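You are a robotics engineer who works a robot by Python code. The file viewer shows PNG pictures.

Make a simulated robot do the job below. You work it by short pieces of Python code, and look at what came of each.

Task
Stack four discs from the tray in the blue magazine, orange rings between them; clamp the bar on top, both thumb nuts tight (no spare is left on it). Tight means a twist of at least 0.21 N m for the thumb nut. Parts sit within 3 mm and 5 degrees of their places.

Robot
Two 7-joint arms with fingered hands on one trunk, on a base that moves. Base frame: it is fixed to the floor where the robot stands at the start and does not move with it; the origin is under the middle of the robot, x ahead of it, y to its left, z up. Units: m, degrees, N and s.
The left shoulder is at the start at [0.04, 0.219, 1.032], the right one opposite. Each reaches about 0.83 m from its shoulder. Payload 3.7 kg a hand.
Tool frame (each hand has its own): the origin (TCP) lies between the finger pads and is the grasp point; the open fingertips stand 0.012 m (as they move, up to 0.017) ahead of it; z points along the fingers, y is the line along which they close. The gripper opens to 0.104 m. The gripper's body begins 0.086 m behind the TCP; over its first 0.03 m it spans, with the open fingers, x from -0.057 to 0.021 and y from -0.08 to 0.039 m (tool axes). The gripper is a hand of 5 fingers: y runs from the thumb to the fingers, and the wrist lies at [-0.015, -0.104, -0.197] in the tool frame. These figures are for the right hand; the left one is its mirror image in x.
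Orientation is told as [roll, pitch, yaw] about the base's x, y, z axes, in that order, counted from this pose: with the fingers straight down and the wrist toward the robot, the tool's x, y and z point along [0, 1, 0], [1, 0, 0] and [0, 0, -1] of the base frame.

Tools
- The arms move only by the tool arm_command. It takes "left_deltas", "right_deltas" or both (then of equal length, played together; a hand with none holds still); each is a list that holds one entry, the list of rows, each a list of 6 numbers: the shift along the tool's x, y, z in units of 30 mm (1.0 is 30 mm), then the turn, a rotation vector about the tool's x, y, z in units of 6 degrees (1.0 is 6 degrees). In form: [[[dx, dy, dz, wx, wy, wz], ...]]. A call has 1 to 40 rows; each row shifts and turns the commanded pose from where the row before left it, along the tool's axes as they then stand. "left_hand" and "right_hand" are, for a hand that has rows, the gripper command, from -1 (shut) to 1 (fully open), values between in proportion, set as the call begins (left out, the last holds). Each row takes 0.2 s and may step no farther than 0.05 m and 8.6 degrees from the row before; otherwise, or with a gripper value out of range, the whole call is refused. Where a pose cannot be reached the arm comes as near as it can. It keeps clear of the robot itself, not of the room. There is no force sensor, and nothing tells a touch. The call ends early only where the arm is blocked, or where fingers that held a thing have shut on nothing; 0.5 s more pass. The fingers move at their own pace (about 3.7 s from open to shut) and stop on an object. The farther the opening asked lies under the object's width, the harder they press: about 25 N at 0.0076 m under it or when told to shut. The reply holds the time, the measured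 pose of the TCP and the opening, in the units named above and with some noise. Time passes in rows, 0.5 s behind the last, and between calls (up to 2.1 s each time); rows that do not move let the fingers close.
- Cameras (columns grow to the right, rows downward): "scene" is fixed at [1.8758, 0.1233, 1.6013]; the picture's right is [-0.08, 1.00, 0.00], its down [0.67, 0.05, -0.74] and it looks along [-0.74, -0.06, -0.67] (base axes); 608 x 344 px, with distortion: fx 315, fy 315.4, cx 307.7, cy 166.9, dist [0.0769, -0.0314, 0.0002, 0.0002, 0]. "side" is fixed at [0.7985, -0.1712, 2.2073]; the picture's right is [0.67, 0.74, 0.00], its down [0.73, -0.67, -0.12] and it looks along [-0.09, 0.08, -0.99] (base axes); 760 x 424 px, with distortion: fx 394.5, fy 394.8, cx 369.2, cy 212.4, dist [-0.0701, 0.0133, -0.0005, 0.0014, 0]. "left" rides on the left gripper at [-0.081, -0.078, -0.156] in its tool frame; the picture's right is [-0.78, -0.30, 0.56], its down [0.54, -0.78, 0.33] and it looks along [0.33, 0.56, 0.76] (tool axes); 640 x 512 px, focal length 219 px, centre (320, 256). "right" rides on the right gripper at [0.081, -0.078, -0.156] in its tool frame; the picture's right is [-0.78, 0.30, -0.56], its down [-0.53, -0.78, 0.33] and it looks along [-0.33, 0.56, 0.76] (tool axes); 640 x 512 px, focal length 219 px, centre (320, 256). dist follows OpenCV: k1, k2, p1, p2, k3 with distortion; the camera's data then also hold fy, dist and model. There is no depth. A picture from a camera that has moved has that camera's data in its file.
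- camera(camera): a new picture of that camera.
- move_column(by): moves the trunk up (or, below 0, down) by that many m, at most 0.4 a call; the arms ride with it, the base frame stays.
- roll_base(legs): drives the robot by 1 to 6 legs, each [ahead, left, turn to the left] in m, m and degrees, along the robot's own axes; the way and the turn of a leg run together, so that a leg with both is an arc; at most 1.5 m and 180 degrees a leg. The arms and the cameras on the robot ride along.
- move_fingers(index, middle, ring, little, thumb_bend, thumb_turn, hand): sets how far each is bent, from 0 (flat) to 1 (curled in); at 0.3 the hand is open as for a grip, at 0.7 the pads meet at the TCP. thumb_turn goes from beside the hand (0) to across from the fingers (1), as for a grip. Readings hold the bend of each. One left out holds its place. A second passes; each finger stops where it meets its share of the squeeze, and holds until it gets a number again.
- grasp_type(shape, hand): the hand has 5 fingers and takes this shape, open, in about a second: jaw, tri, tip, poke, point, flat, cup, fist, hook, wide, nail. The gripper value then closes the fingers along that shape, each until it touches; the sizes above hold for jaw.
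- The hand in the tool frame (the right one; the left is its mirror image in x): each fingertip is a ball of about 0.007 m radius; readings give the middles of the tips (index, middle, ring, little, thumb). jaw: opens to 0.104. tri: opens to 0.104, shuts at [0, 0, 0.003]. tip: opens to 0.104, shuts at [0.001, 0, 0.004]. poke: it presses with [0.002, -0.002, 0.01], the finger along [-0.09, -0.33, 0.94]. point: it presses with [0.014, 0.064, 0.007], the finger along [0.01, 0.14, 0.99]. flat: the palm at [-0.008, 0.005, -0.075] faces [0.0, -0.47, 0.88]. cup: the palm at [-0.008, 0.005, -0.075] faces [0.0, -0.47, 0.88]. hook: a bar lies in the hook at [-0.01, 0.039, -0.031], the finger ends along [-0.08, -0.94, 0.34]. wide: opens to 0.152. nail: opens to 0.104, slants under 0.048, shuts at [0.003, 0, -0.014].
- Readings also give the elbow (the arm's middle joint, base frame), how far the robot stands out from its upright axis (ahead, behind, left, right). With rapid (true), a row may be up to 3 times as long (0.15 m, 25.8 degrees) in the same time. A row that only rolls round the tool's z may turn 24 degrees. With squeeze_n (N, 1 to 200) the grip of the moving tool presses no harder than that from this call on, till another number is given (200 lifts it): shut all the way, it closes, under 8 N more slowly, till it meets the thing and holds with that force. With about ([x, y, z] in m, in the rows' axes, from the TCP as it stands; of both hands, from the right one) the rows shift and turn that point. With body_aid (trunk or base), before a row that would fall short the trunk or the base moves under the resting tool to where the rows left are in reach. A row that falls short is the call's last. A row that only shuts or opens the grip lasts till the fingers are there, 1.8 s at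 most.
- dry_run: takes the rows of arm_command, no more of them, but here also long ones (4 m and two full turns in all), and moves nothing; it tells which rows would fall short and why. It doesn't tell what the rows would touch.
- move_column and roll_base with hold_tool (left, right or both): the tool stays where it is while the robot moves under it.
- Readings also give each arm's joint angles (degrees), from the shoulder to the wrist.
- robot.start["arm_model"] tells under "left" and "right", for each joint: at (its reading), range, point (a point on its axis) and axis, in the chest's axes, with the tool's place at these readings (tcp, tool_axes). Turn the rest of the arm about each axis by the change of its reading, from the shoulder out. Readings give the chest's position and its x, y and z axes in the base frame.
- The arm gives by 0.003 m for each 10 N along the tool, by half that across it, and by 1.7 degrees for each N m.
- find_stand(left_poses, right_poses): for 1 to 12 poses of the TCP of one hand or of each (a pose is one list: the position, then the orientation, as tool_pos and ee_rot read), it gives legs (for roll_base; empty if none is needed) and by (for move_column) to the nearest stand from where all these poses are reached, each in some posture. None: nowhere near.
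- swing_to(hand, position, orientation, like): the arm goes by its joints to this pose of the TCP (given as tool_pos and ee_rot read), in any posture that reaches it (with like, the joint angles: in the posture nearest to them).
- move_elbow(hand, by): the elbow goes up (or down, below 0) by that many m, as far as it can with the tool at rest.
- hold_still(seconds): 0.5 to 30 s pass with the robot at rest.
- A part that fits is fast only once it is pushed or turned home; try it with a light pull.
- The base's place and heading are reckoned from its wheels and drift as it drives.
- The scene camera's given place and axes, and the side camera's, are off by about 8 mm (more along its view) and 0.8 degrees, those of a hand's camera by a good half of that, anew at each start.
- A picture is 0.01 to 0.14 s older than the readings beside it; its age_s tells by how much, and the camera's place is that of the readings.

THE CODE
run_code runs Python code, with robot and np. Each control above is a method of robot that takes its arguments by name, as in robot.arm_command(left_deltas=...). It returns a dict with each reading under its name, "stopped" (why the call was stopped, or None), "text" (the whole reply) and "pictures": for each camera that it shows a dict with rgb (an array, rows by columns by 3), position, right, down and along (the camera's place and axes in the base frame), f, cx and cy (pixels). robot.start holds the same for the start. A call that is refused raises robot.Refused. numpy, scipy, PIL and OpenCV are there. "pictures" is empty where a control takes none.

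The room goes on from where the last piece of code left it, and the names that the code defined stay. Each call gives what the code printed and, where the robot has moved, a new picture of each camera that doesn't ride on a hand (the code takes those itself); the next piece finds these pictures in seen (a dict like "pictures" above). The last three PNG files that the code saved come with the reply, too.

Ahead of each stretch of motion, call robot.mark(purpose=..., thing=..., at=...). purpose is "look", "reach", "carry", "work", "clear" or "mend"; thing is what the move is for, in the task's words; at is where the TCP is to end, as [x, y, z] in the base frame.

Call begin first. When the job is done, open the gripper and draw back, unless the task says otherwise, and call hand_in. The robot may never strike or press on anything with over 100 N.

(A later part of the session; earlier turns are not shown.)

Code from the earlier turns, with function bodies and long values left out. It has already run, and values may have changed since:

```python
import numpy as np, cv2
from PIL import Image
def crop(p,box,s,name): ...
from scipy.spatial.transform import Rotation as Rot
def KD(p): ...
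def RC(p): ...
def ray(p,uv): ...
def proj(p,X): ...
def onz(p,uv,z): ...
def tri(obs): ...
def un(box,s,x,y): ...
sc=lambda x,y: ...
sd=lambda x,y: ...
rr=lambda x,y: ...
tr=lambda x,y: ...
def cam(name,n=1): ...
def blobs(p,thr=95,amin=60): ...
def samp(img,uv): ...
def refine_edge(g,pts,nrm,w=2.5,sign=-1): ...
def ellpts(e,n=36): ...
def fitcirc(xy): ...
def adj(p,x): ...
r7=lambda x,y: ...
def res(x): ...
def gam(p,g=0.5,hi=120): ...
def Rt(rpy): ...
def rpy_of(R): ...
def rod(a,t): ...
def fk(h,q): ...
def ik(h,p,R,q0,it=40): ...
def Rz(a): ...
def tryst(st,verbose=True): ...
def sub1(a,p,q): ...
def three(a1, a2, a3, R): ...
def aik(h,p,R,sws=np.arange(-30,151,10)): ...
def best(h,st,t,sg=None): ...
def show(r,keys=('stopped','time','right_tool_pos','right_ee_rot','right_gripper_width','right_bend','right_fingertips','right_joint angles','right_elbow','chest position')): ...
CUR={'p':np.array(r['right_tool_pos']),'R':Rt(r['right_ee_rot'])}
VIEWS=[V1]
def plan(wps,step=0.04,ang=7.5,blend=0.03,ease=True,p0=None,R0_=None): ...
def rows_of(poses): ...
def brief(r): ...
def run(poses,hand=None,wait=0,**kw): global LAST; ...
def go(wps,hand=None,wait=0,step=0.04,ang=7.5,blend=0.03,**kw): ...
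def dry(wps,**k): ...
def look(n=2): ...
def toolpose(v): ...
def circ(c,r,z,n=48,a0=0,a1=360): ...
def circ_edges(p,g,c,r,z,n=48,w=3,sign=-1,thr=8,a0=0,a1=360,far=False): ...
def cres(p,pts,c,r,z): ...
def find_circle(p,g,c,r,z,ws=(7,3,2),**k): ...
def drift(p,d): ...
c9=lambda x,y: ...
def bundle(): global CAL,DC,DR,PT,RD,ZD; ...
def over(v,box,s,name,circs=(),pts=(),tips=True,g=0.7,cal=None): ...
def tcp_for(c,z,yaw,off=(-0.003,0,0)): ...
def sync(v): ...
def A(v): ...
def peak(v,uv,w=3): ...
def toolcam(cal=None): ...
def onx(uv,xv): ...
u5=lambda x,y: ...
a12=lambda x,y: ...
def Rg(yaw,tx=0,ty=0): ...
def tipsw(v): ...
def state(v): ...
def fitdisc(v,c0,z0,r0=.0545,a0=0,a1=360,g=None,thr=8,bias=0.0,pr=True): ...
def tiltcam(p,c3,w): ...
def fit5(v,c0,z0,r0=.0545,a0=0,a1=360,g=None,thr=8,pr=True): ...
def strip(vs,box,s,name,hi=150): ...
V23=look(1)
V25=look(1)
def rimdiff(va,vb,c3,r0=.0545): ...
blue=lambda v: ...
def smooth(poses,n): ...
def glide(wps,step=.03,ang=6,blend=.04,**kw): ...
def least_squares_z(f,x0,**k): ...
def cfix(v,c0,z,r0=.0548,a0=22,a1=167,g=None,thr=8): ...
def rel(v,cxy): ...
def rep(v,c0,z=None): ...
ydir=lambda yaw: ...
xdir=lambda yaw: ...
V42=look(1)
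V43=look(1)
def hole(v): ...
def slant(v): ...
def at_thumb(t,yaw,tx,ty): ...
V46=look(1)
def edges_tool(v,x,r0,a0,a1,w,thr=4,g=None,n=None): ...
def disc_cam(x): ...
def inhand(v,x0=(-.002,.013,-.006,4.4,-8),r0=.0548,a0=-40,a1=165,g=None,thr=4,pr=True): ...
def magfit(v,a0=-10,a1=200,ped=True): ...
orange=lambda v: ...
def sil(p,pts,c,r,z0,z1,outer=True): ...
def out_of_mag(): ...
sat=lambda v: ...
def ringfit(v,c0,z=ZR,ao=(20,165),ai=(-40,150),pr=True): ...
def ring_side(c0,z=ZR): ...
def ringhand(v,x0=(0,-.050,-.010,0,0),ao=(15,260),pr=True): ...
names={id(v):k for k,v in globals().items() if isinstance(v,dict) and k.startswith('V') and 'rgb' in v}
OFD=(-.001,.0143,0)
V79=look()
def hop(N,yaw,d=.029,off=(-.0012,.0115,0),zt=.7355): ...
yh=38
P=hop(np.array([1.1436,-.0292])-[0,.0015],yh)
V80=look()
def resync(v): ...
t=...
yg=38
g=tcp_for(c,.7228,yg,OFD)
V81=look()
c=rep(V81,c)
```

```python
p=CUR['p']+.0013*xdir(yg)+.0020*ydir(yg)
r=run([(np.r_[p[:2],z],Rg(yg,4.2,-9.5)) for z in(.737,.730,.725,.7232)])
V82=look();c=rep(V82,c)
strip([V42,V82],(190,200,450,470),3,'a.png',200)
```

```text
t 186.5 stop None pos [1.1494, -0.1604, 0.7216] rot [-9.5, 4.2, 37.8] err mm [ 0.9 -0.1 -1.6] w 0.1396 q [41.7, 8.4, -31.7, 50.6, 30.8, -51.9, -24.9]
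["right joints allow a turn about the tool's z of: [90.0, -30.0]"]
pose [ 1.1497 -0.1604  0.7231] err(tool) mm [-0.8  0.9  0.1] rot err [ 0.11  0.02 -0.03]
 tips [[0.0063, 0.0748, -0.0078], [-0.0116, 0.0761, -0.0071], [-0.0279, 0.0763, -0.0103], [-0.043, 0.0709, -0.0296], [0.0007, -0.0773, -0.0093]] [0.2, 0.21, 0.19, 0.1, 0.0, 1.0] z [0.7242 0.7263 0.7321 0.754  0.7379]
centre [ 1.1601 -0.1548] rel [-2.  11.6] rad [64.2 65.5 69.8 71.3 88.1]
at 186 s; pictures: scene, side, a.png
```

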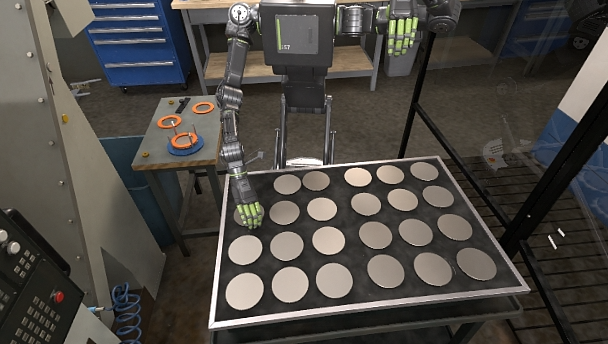

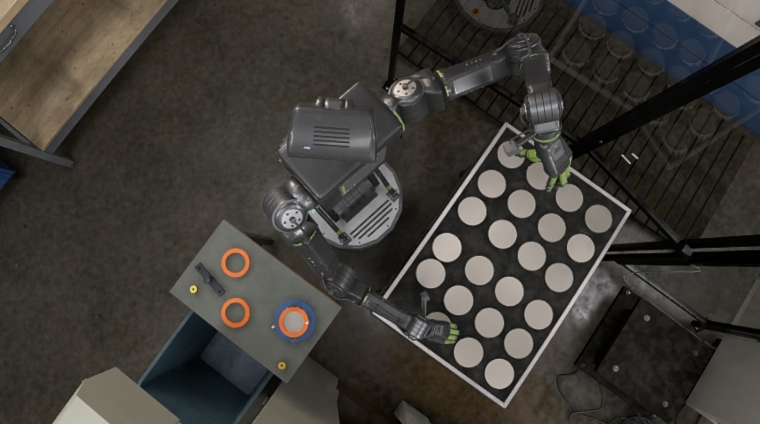

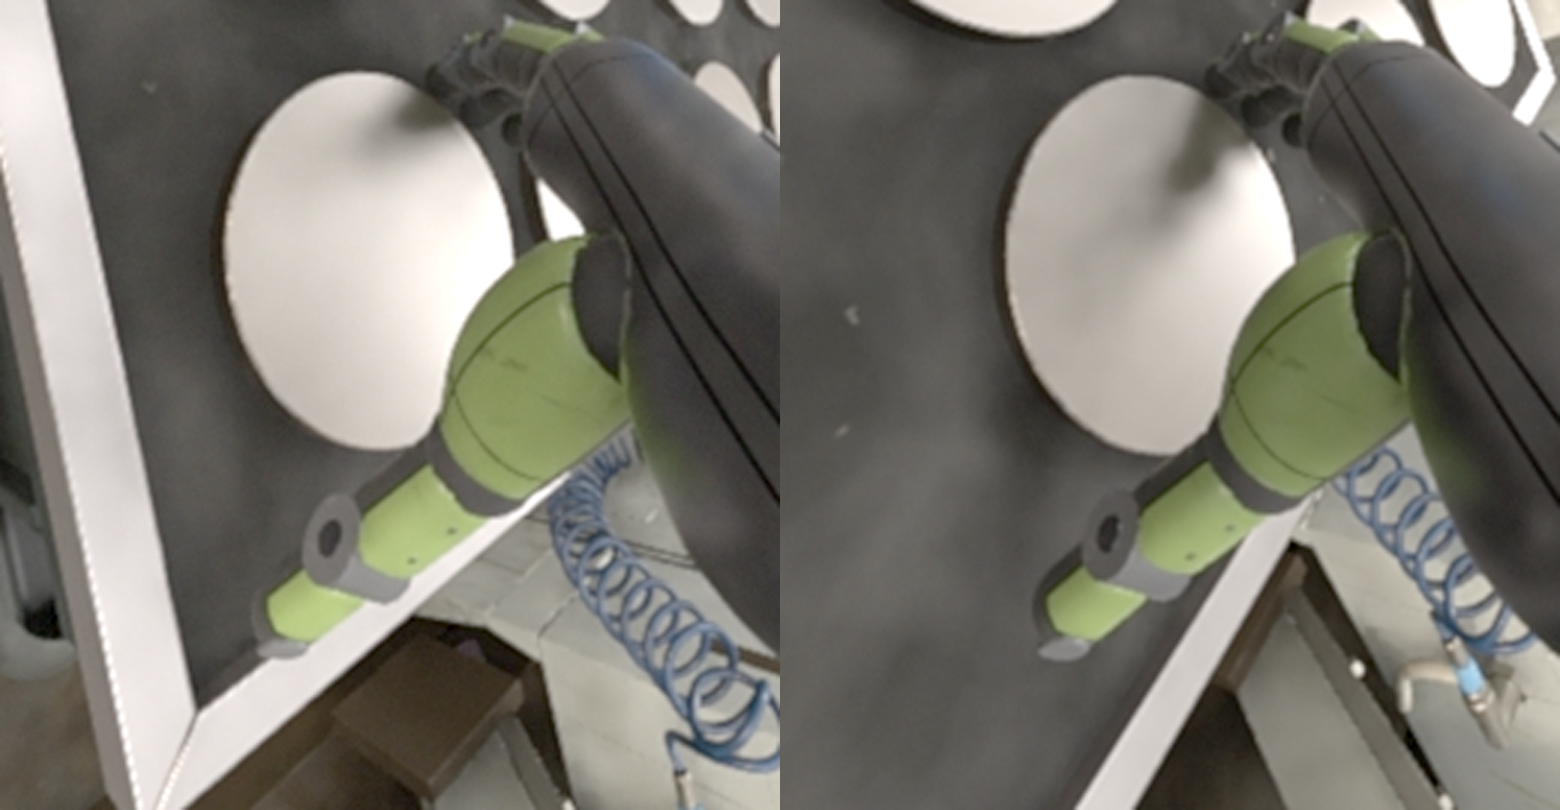

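```python
r=run([(CUR['p']-.0025*ydir(yg)-.0006*xdir(yg),CUR['R'])])
r=run([],hand=-1,wait=1,squeeze_n=8)
V83=look();c=rep(V83,c)
strip([V43,V83],(190,200,450,470),3,'a.png',200)
```

```text
t 186.9 stop None pos [1.147, -0.1638, 0.7219] rot [-9.5, 4.2, 37.8] err mm [ 0.1 -1.5 -1.3] w 0.1396 q [41.3, 8.9, -31.7, 51.5, 30.9, -52.1, -24.8]
["right joints allow a turn about the tool's z of: [90.0, -30.0]"]
t 192.4 stop None pos [1.1468, -0.1626, 0.7238] rot [-9.5, 4.2, 37.8] err mm [-0.1 -0.3  0.6] w 0.0996 q [41.2, 8.9, -31.7, 51.8, 30.9, -52.3, -24.7]
["right joints allow a turn about the tool's z of: [90.0, -30.0]"]
pose [ 1.1465 -0.1635  0.7221] err(tool) mm [-0.4 -1.   1.3] rot err [ 0.1 -0.   0. ]
 tips [[0.0059, 0.0754, -0.0076], [-0.0119, 0.0735, -0.0064], [-0.0267, 0.07, -0.0052], [-0.0433, 0.0648, -0.027], [0.0004, -0.0421, 0.003]] [0.2, 0.21, 0.23, 0.2, 0.47, 0.98] z [0.723  0.7249 0.7264 0.751  0.7222]
centre [ 1.1587 -0.1553] rel [-1.  14.7] rad [61.5 60.  60.9 64.3 56.9]
at 192 s; pictures: scene, side, a.png
```

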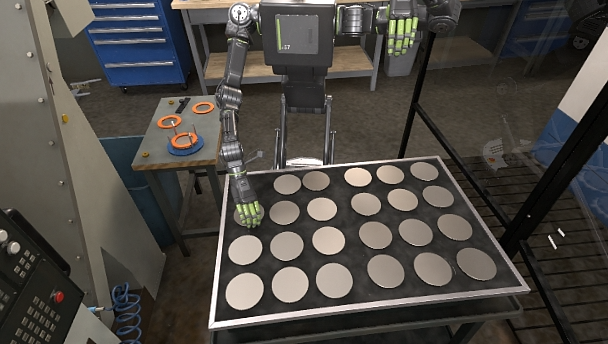

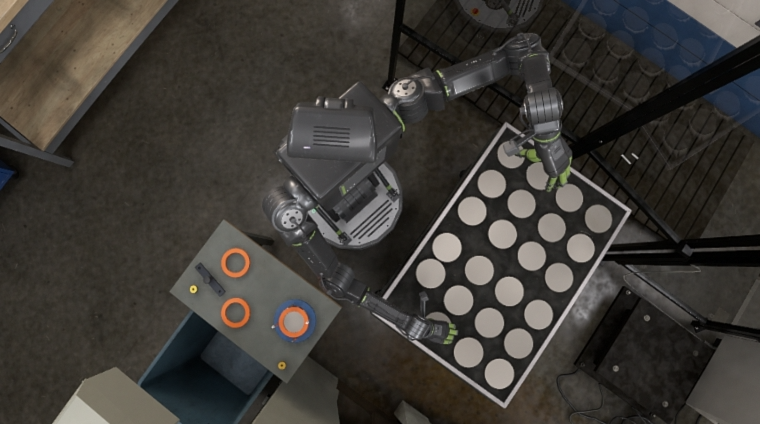

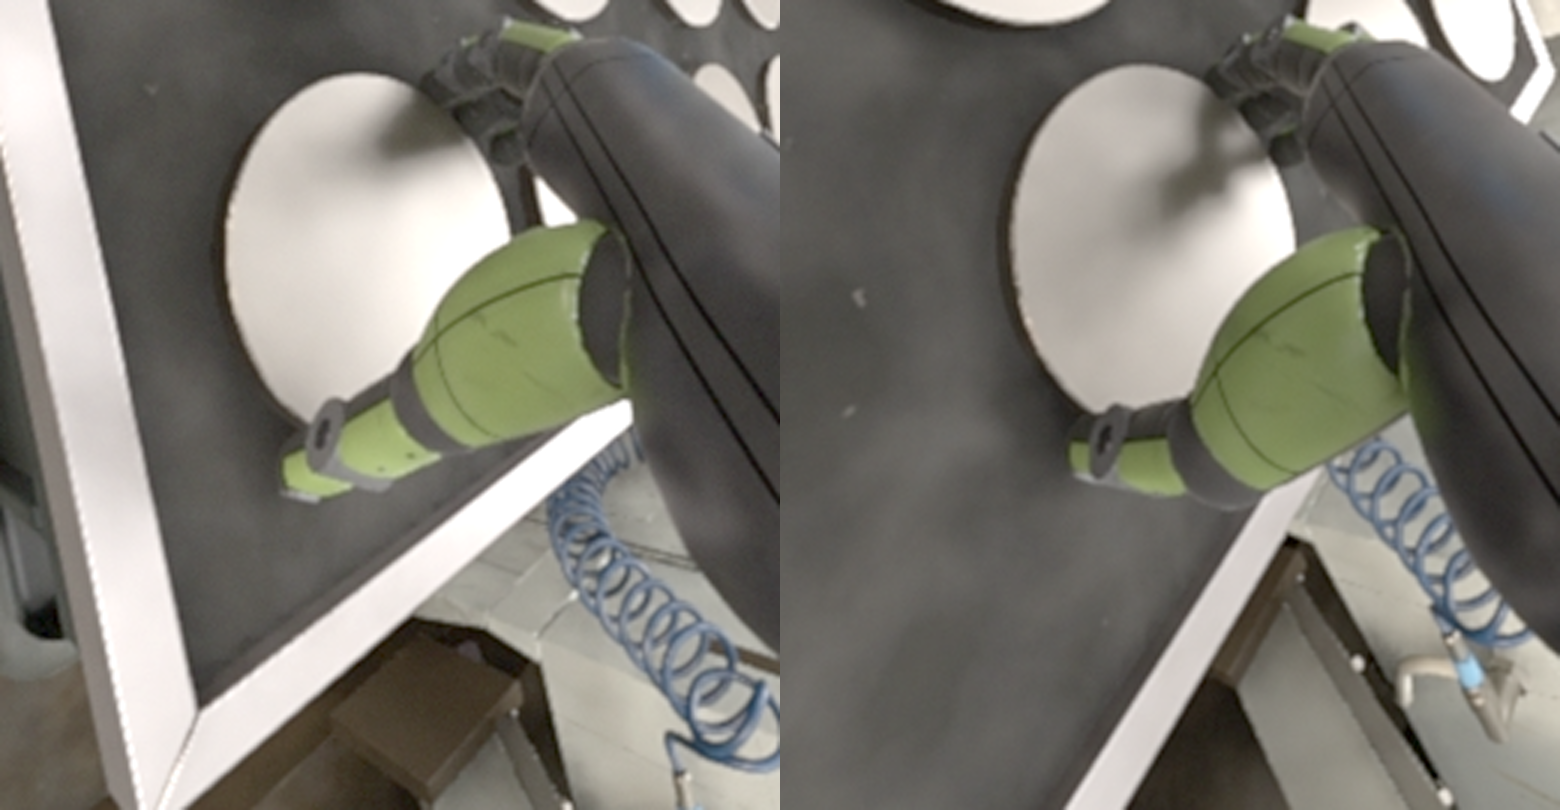

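```python
V84=look(4)
ims=[]
for v,cc in((V23,None),(V25,None),(V43,None),(V46,None),(V79,None),(V84,None)):
    p,R=toolpose(v);cc=cfix(v,(p+R@[0,.012,0])[:2],ZD,a0=-40)
    over(v,(270,325,350,395),7,'t.png',circs=[(cc,.0548,ZD)]);ims.append(np.array(Image.open('t.png')))
    print(v['rd']['right_bend'],v['rd']['right_gripper_width'],v['rd']['right_fingertips'][4],(np.linalg.norm(tipsw(v)[:,:2]-cc,axis=1)*1e3).round(1))
Image.fromarray(np.vstack([np.hstack(ims[:3]),np.hstack(ims[3:])])).save('a.png')
```

```text
[0.23, 0.23, 0.25, 0.21, 0.35, 0.98] 0.1211 [-0.0008, -0.047, 0.0032] [61.5 61.5 61.6 65.  58.9]
[0.24, 0.24, 0.26, 0.22, 0.35, 0.98] 0.1214 [0.0, -0.0464, 0.0032] [60.3 59.8 60.1 64.7 58.2]
[0.22, 0.23, 0.23, 0.19, 0.33, 0.98] 0.1147 [-0.0003, -0.0473, 0.0042] [60.8 62.4 64.  66.1 59.6]
[0.22, 0.22, 0.25, 0.2, 0.0, 0.99] 0.1238 [-0.0005, -0.045, 0.0056] [58.9 61.2 60.6 65.4 58.7]
[0.24, 0.24, 0.26, 0.19, 0.34, 0.99] 0.126 [0.0001, -0.0473, 0.0023] [61.1 60.4 61.3 68.5 57.3]
[0.2, 0.21, 0.23, 0.2, 0.47, 0.98] 0.0996 [0.0004, -0.0421, 0.003] [61.5 60.  60.9 64.3 56.9]
at 192 s; pictures: t.png, a.png
```

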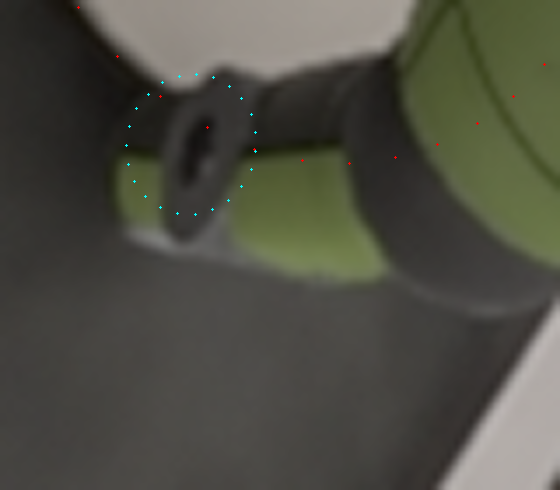

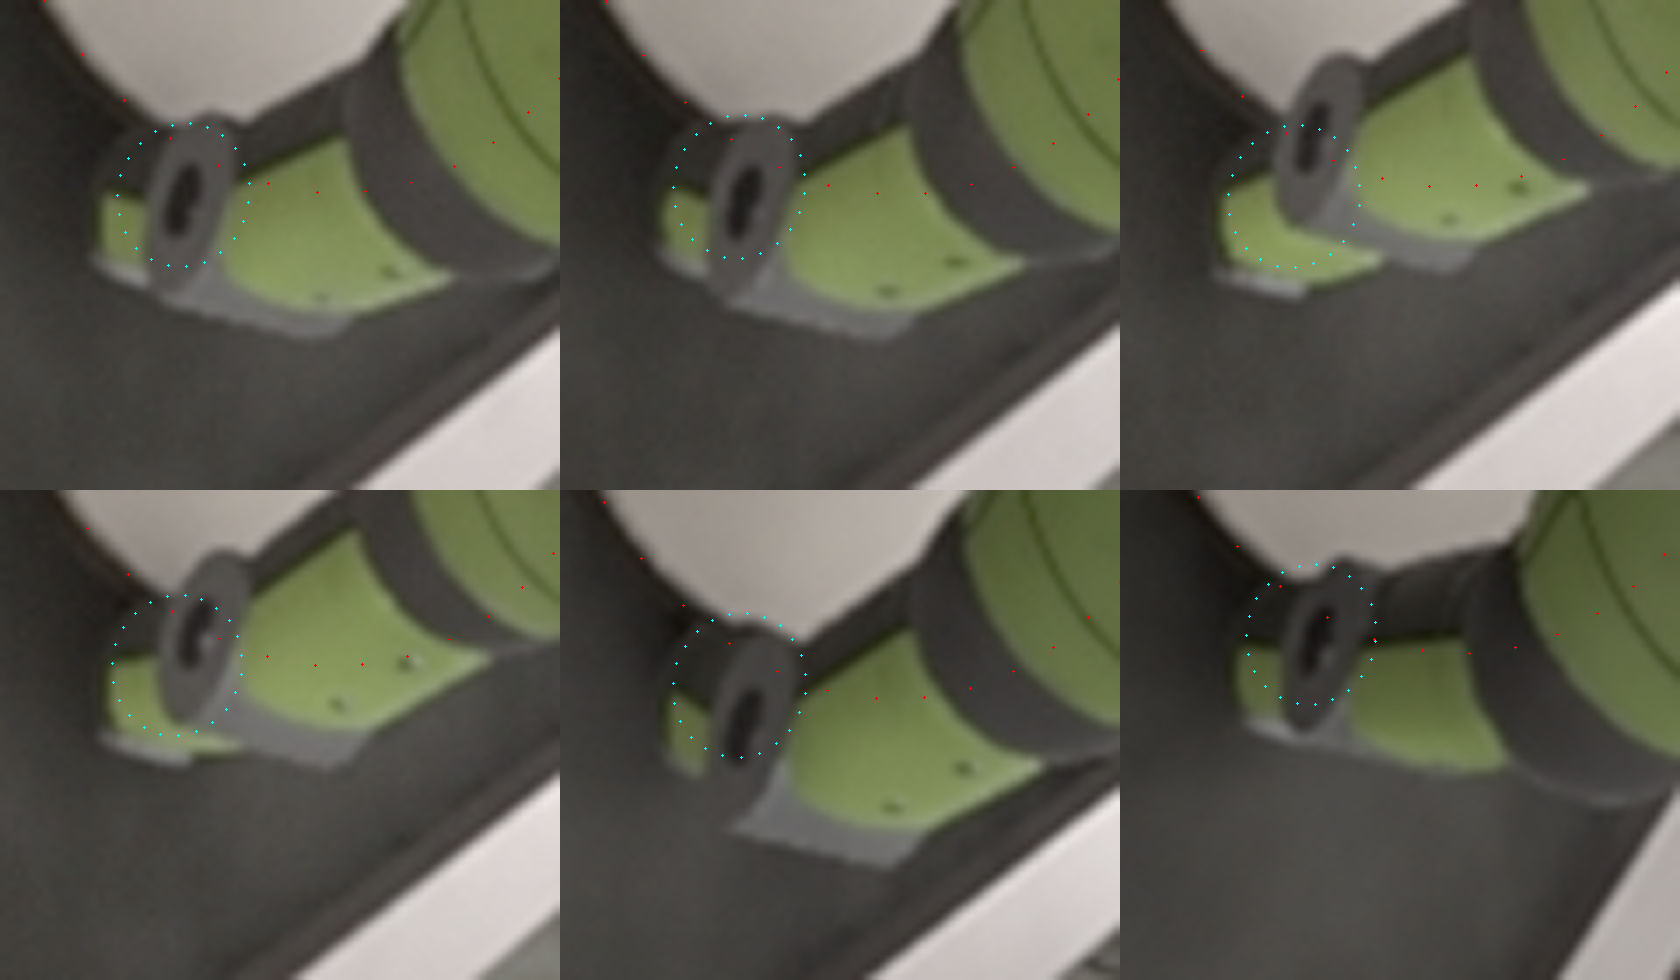

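```python
p=CUR['p']
r=run([(np.r_[p[:2],.7205],Rg(yg,4.6,-9.3)),(np.r_[p[:2],.717],Rg(yg,5,-9)),(np.r_[p[:2],.7145],Rg(yg,5.3,-8.8))])
V85=look();c=rep(V85,c)
r=run([],wait=1,squeeze_n=25)
V86=look();c=rep(V86,c)
def thumbs(vs,name='a.png',z=ZD):
    ims=[];im2=[]
    for v in vs:
        p,R=toolpose(v);cc=cfix(v,(p+R@[0,.012,0])[:2],z,a0=-40)
        over(v,(270,325,350,395),6,name,circs=[(cc,.0548,z)]);ims.append(np.array(Image.open(name)))
        over(v,(305,200,385,270),6,name,circs=[(cc,.0548,z)],g=.5);im2.append(np.array(Image.open(name)))
    Image.fromarray(np.vstack([np.hstack(im2),np.hstack(ims)])).save(name)
thumbs([V25,V46,V85,V86])
```

```text
t 193.5 stop None pos [1.1487, -0.1624, 0.7215] rot [-9.1, 3.8, 37.5] err mm [ 1.8 -0.1  7. ] w 0.0997 q [42.0, 8.3, -31.4, 49.4, 31.7, -51.2, -25.8]
["right joints allow a turn about the tool's z of: [80.0, -20.0]"]
pose [ 1.1477 -0.162   0.7221] err(tool) mm [-1.5  0.3 -7.5] rot err [-1.48 -0.25  0.21]
 tips [[0.0061, 0.0729, -0.0064], [-0.0118, 0.0721, -0.0036], [-0.0282, 0.0675, -0.0038], [-0.0433, 0.0598, -0.0214], [-0.0008, -0.0445, 0.003]] [0.22, 0.23, 0.25, 0.27, 0.4, 0.98] z [0.7226 0.7227 0.7258 0.746  0.7222]
centre [ 1.1581 -0.155 ] rel [-0.8 12.5] rad [61.1 60.7 61.4 62.4 57.1]
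t 194.0 stop None pos [1.1485, -0.1629, 0.7216] rot [-8.9, 4.0, 37.6] err mm [ 1.6 -0.6  7.1] w 0.0992 q [42.1, 8.2, -31.4, 49.3, 31.7, -51.3, -25.8]
["right joints allow a turn about the tool's z of: [80.0, -20.0]"]
pose [ 1.149  -0.1631  0.7232] err(tool) mm [-3.2  0.6 -8.3] rot err [-1.24 -0.12  0.25]
 tips [[0.0072, 0.0732, -0.0051], [-0.0108, 0.0724, -0.0027], [-0.0275, 0.065, -0.004], [-0.0433, 0.0598, -0.0214], [0.0, -0.0435, 0.0032]] [0.22, 0.23, 0.26, 0.27, 0.42, 0.98] z [0.722  0.7224 0.7268 0.7468 0.7231]
centre [ 1.1602 -0.1555] rel [-0.8 13.5] rad [60.4 59.8 57.9 61.7 57.1]
at 194 s; pictures: scene, side, a.png
```

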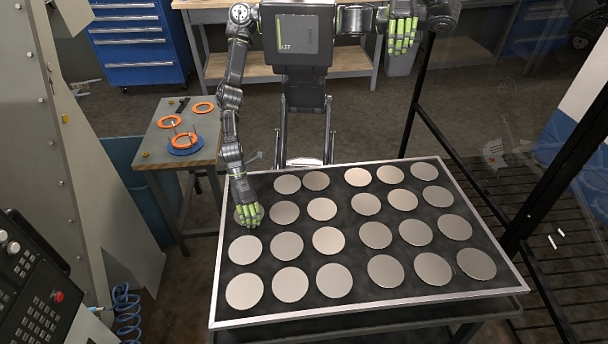

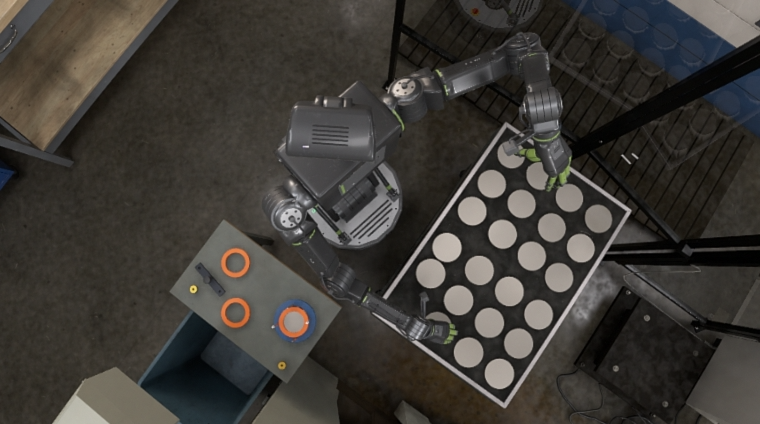

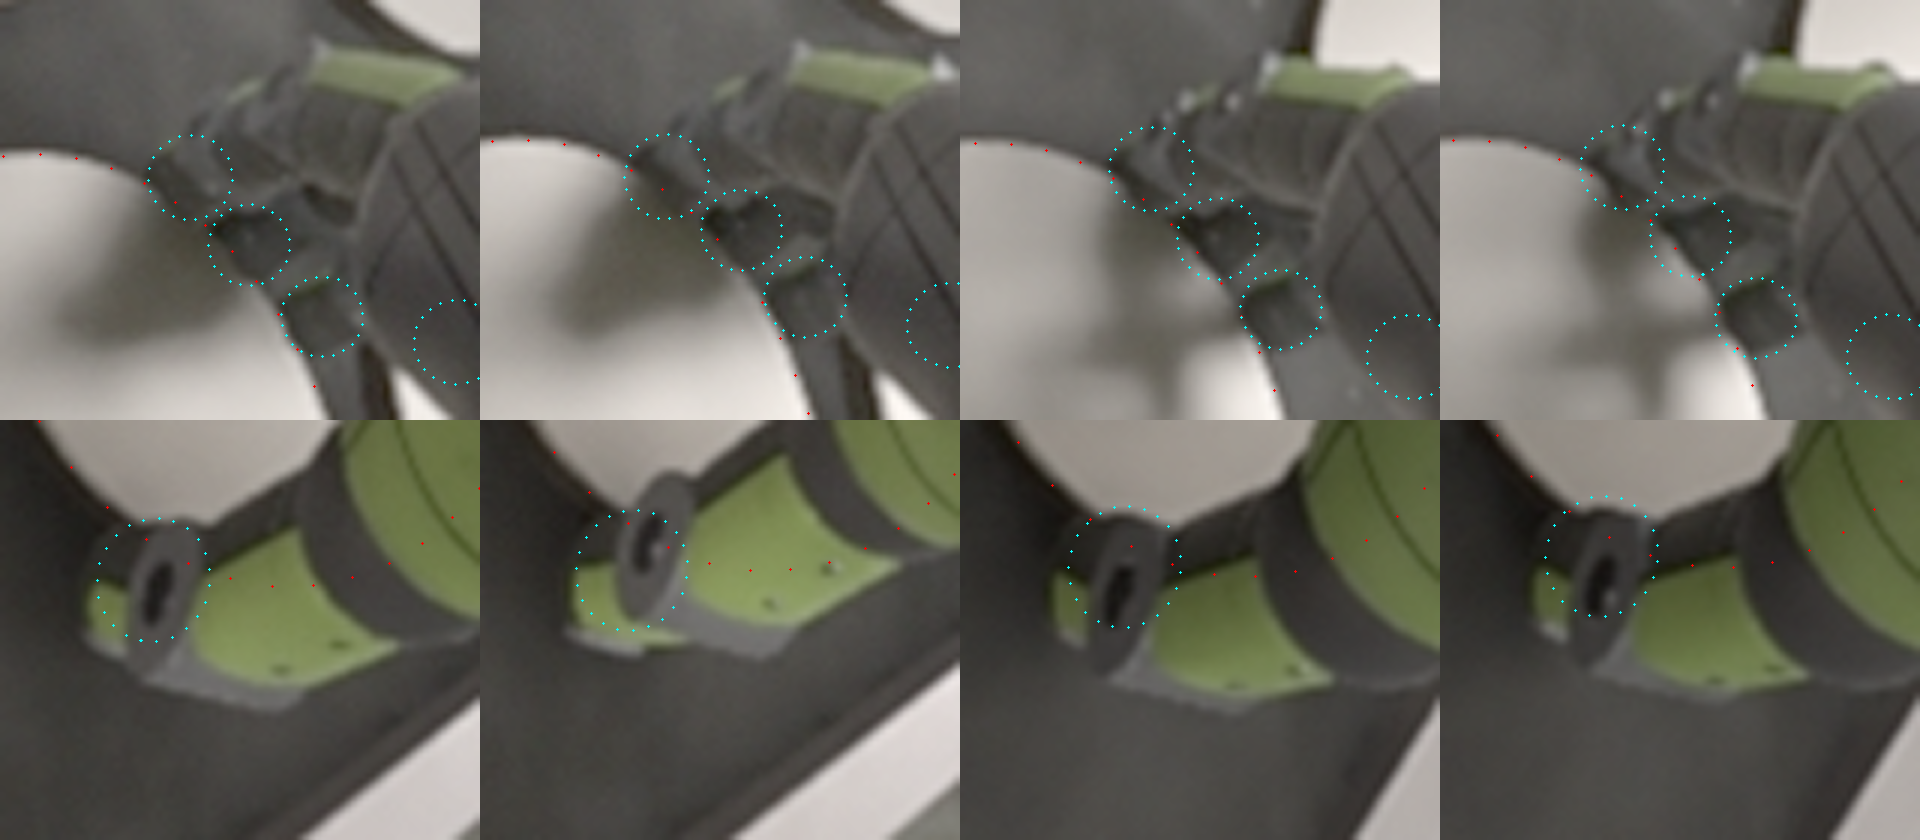

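```python
p=CUR['p']+[.001,-.0003,0]
robot.mark(purpose='carry',thing='disc',at=[1.151,-.059,.7295])
x86=inhand(V86)
r=run([(np.r_[p[:2],z],Rg(yg,tx,-9)) for z,tx in((.718,4.6),(.721,4.1),(.7232,3.9),(.7255,3.9))])
V87=look(1);state(V87);x87=inhand(V87)
thumbs([V86,V87],z=ZD+.002)
```

```text
in hand [-1.3 14.8  1.7] [ 5.4 -9.1] 66 0.28
t 195.1 stop None pos [1.1475, -0.1631, 0.7225] rot [-8.8, 3.8, 37.6] err mm [-0.4 -0.5 -3. ] w 0.0947 q [41.2, 9.0, -31.3, 51.7, 31.5, -52.1, -25.1]
["right joints allow a turn about the tool's z of: [90.0, -30.0]"]
pose [ 1.148  -0.163   0.7222] err(tool) mm [0.2 0.  3.3] rot err [-0.01  0.12  0.14]
 tips [[0.0082, 0.0739, -0.0063], [-0.0109, 0.0729, -0.0029], [-0.0271, 0.0675, -0.0035], [-0.0433, 0.0598, -0.0214], [0.0012, -0.042, 0.0033]] [0.2, 0.22, 0.25, 0.27, 0.46, 0.98] z [0.7222 0.7218 0.7253 0.746  0.7216]
in hand [-0.4 16.1  2. ] [ 4.9 -9.4] 65 0.32
at 195 s; pictures: scene, side, a.png
```

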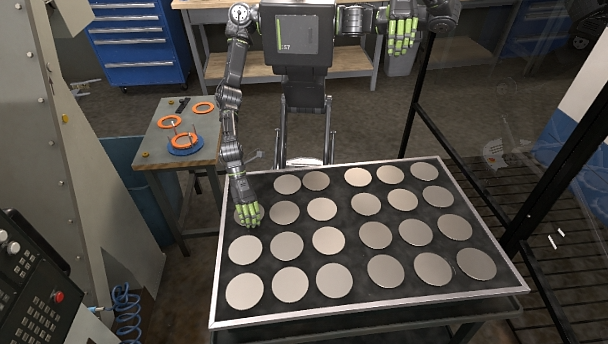

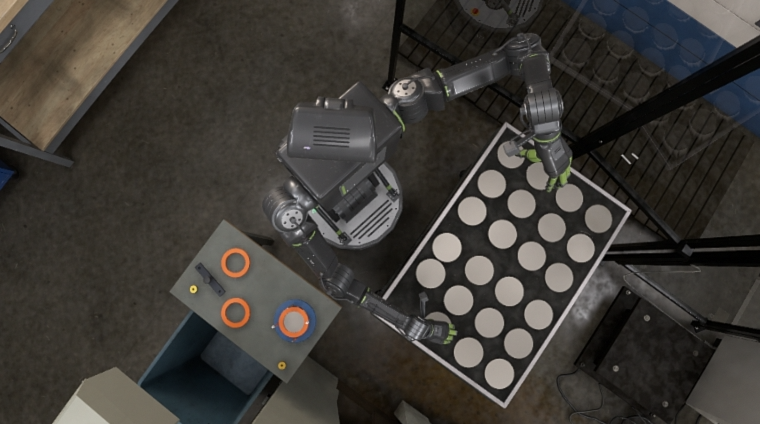

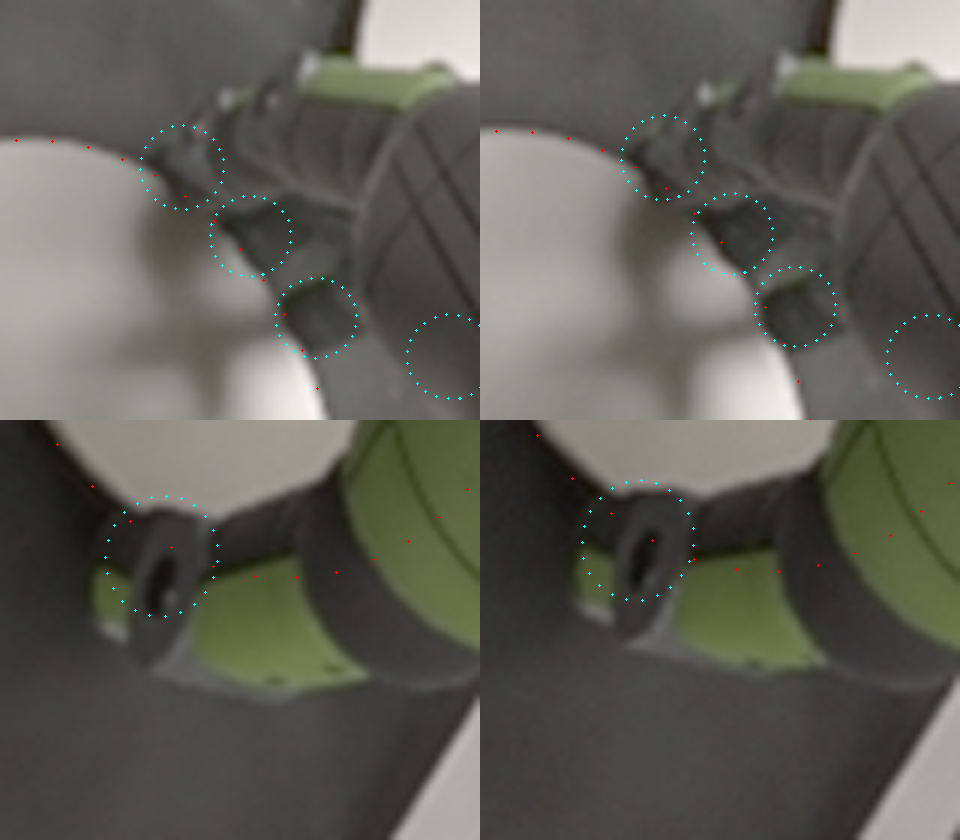

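```python
def hop2(N,yaw,d=.031,off=(-.001,.014,0),zt=.7375):
    t=tcp_for(np.array(N)-d*xdir(yaw)[:2],zt,yaw,off);p=CUR['p'];y0=rpy_of(CUR['R'])[2]
    L=np.linalg.norm(t[:2]-p[:2]);u=(t[:2]-p[:2])/L
    P=[(np.r_[p[:2]+u*s,z],Rg(y0,4,-9)) for s,z in((0,.728),(.001,.7315),(.004,.735),(.010,zt))]
    n=int(np.ceil((L-.010)/.016+1));w=np.r_[.7,np.ones(n-3),.7,.3];s=.010+(L-.010)*np.cumsum(w)/w.sum()
    P+=[(np.r_[p[:2]+u*a,zt],Rg(y0+(yaw-y0)*a/L,4,-9)) for a in s]
    P[-1]=(np.r_[t[:2],zt-.003],P[-1][1])
    P+=[(np.r_[t[:2],.7295],Rg(yaw,4.2,-9))]
    return P
P=hop2(np.array([1.1436,-.0292]),yg);print(len(P),P[-1][0])
try:
    r=run(P)
except RuntimeError as e: print(e)
V88=look(1);c=rep(V88,toolpose(V88)[0][:2]+.013*ydir(yg)[:2],ZD+.0085);x=inhand(V88)
strip([V87,V88],(190,200,450,470),3,'a.png',200)
```

```text
12 [ 1.151  -0.0615  0.7295]
t 196.8 stop stopped in row 5 (right hand): the held thing left the tool; the commanded pose is now the measured one pos [1.1506, -0.1471, 0.7407] rot [-9.0, 3.5, 37.1] err mm [ -0.4 -85.6  11.2] w 0.0235 q [41.9, 8.0, -31.7, 54.0, 29.3, -54.5, -21.8]
["right joints allow a turn about the tool's z of: [90.0, -30.0]", 'stopped in row 5 (right hand): the held thing left the tool; the commanded pose is now the measured one']
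stopped in row 5 (right hand): the held thing left the tool; the commanded pose is now the measured one
pose [ 1.1496 -0.1473  0.7409] err(tool) mm [-68.  -53.5   2.8] rot err [-0.5  -0.09  0.71]
 tips [[0.0051, 0.0236, 0.0033], [-0.0117, 0.0274, 0.0029], [-0.0265, 0.0485, 0.0009], [-0.0424, 0.0345, -0.0118], [0.0033, 0.0178, -0.009]] [0.58, 0.55, 0.39, 0.51, 0.85, 1.0] z [0.7353 0.7381 0.7412 0.7571 0.7481]
centre [ 1.1724 -0.1413] rel [-9.  21.9] rad [13.6  6.2 31.8 33.9 14.2]
in hand [ -3.3   7.  -17.4] [-6.3 -3.6] 47 0.55
at 197 s; pictures: scene, side, a.png
```

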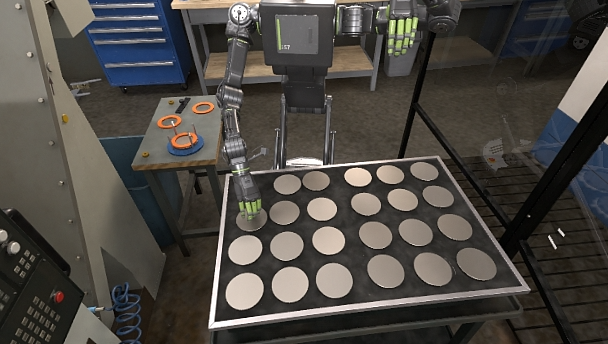

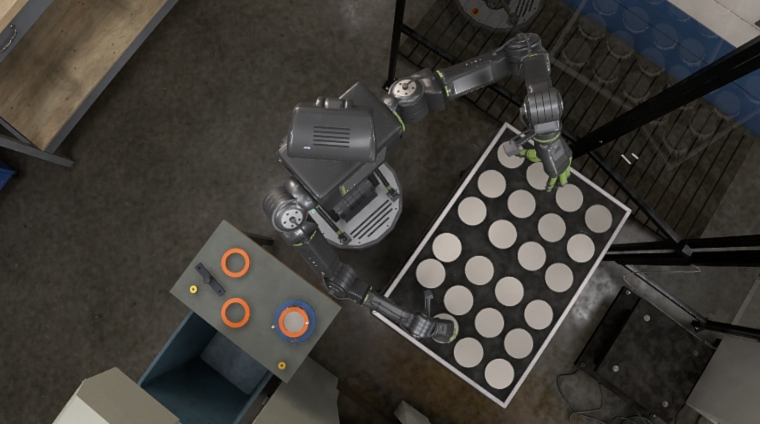

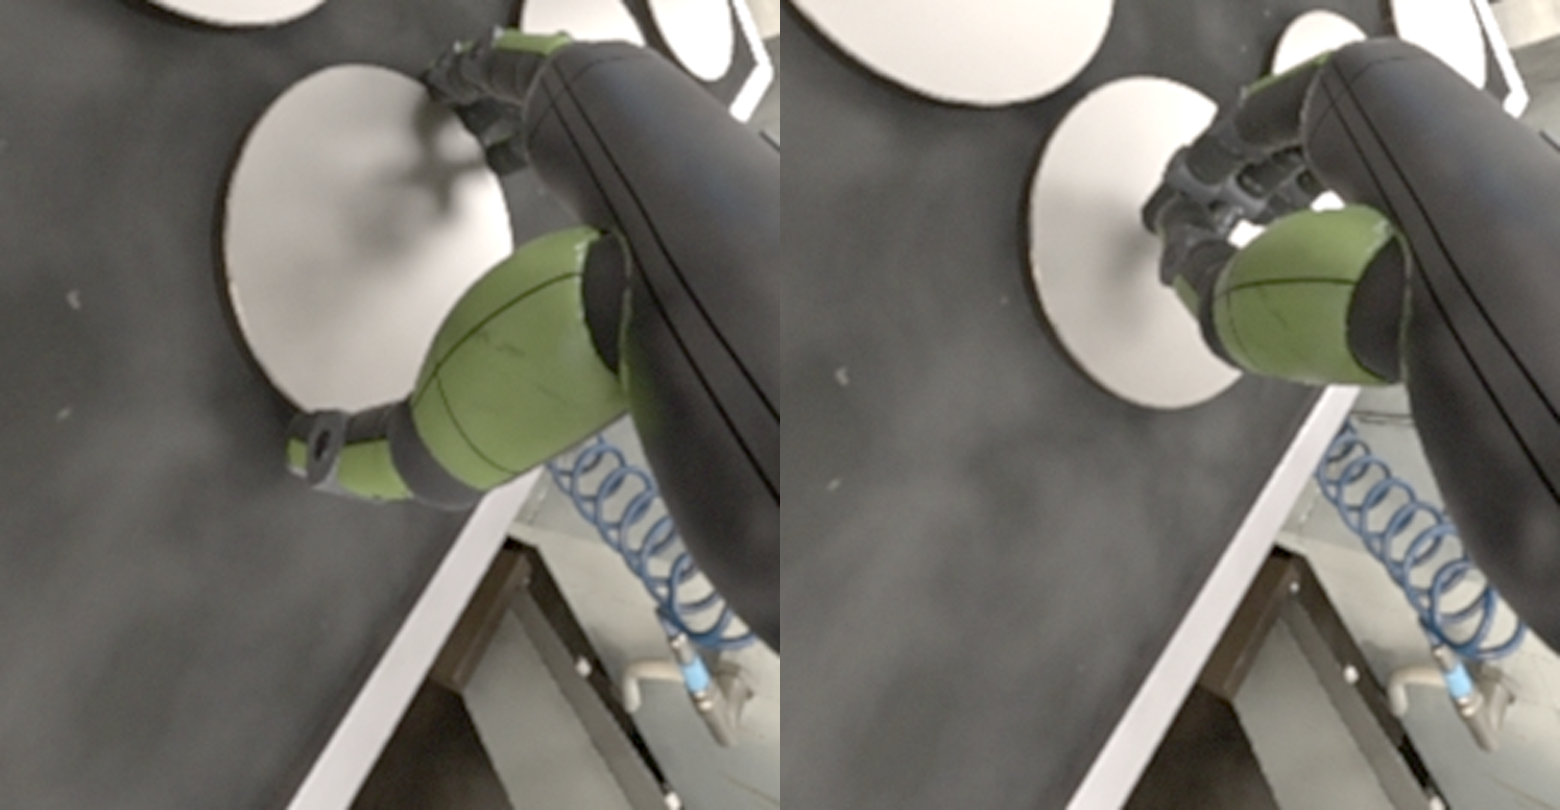

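```python
V89=look();resync(V89);c=rep(V89,(1.178,-.143))
ks=['V4','V7','V14','V18','V25','V26','V33','V35','V39','V43','V46','V49','V52','V79','V84','V87']
for k in ks:
    v=globals()[k];print(k,slant(v),v['rd']['right_fingertips'][4],v['rd']['right_bend'],v['rd']['right_gripper_width'])
ims=[]
for k in ['V4','V18','V25','V26','V46','V49','V52','V87']:
    v=globals()[k];over(v,(305,195,385,275),6,'a.png',g=.45);im=np.array(Image.open('a.png'));cv2.putText(im,k,(5,470),0,1,(0,0,255),2);ims.append(im)
Image.fromarray(np.vstack([np.hstack(ims[:4]),np.hstack(ims[4:])])).save('a.png')
```

```text
pose [ 1.1496 -0.1476  0.7406] err(tool) mm [ 0.1 -0.6  0.1] rot err [ 0.05 -0.07  0.02]
 tips [[0.0051, 0.0236, 0.0033], [-0.0117, 0.0274, 0.0029], [-0.0265, 0.0485, 0.0009], [-0.0424, 0.0345, -0.0118], [0.0033, 0.0178, -0.009]] [0.58, 0.55, 0.39, 0.51, 0.85, 1.0] z [0.7351 0.7379 0.7409 0.7568 0.7479]
centre [ 1.1787 -0.1402] rel [-11.6  27.7] rad [16.7  0.6 25.6 29.4 18.8]
V4 (array([293., 357.]), np.float64(-15.0)) [0.0007, -0.0591, 0.0016] [0.3, 0.31, 0.35, 0.37, 0.3, 0.97] 0.1026
V7 (array([295., 350.]), np.float64(-5.0)) [0.0009, -0.0509, 0.0042] [0.27, 0.26, 0.28, 0.27, 0.34, 0.97] 0.1069
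V14 (array([295., 351.]), np.float64(-12.0)) [-0.0005, -0.0541, 0.004] [0.28, 0.28, 0.31, 0.34, 0.31, 0.97] 0.1033
V18 (array([295., 352.]), np.float64(-14.0)) [-0.0002, -0.0555, 0.0032] [0.28, 0.28, 0.31, 0.34, 0.32, 0.97] 0.1039
V25 (array([296., 353.]), np.float64(13.0)) [0.0, -0.0464, 0.0032] [0.24, 0.24, 0.26, 0.22, 0.35, 0.98] 0.1214
V26 (array([296., 351.]), np.float64(12.0)) [-0.0002, -0.0457, 0.0035] [0.24, 0.23, 0.26, 0.22, 0.37, 0.98] 0.106
V33 (array([294., 361.]), np.float64(7.0)) [0.0009, -0.0538, 0.0023] [0.28, 0.28, 0.29, 0.34, 0.37, 0.97] 0.0981
V35 (array([296., 365.]), np.float64(6.0)) [-0.0034, -0.0563, 0.0012] [0.25, 0.27, 0.15, 0.22, 0.18, 0.99] 0.1074
V39 (array([294., 361.]), np.float64(3.0)) [0.0003, -0.0552, 0.0022] [0.28, 0.28, 0.28, 0.31, 0.38, 0.97] 0.0983
V43 (array([297., 344.]), np.float64(-6.0)) [-0.0003, -0.0473, 0.0042] [0.22, 0.23, 0.23, 0.19, 0.33, 0.98] 0.1147
V46 (array([297., 345.]), np.float64(3.0)) [-0.0005, -0.045, 0.0056] [0.22, 0.22, 0.25, 0.2, 0.0, 0.99] 0.1238
V49 (array([298., 343.]), np.float64(3.0)) [0.0002, -0.0434, 0.0046] [0.21, 0.22, 0.25, 0.2, 0.02, 0.99] 0.1247
V52 (array([297., 345.]), np.float64(-5.0)) [-0.0004, -0.0476, 0.004] [0.23, 0.24, 0.26, 0.2, 0.0, 0.98] 0.1223
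V79 (array([306., 350.]), np.float64(6.0)) [0.0001, -0.0473, 0.0023] [0.24, 0.24, 0.26, 0.19, 0.34, 0.99] 0.126
V84 (array([298., 344.]), np.float64(9.0)) [0.0004, -0.0421, 0.003] [0.2, 0.21, 0.23, 0.2, 0.47, 0.98] 0.0996
V87 (array([306., 344.]), np.float64(10.0)) [0.0012, -0.042, 0.0033] [0.2, 0.22, 0.25, 0.27, 0.46, 0.98] 0.0947
at 198 s; pictures: a.png
```

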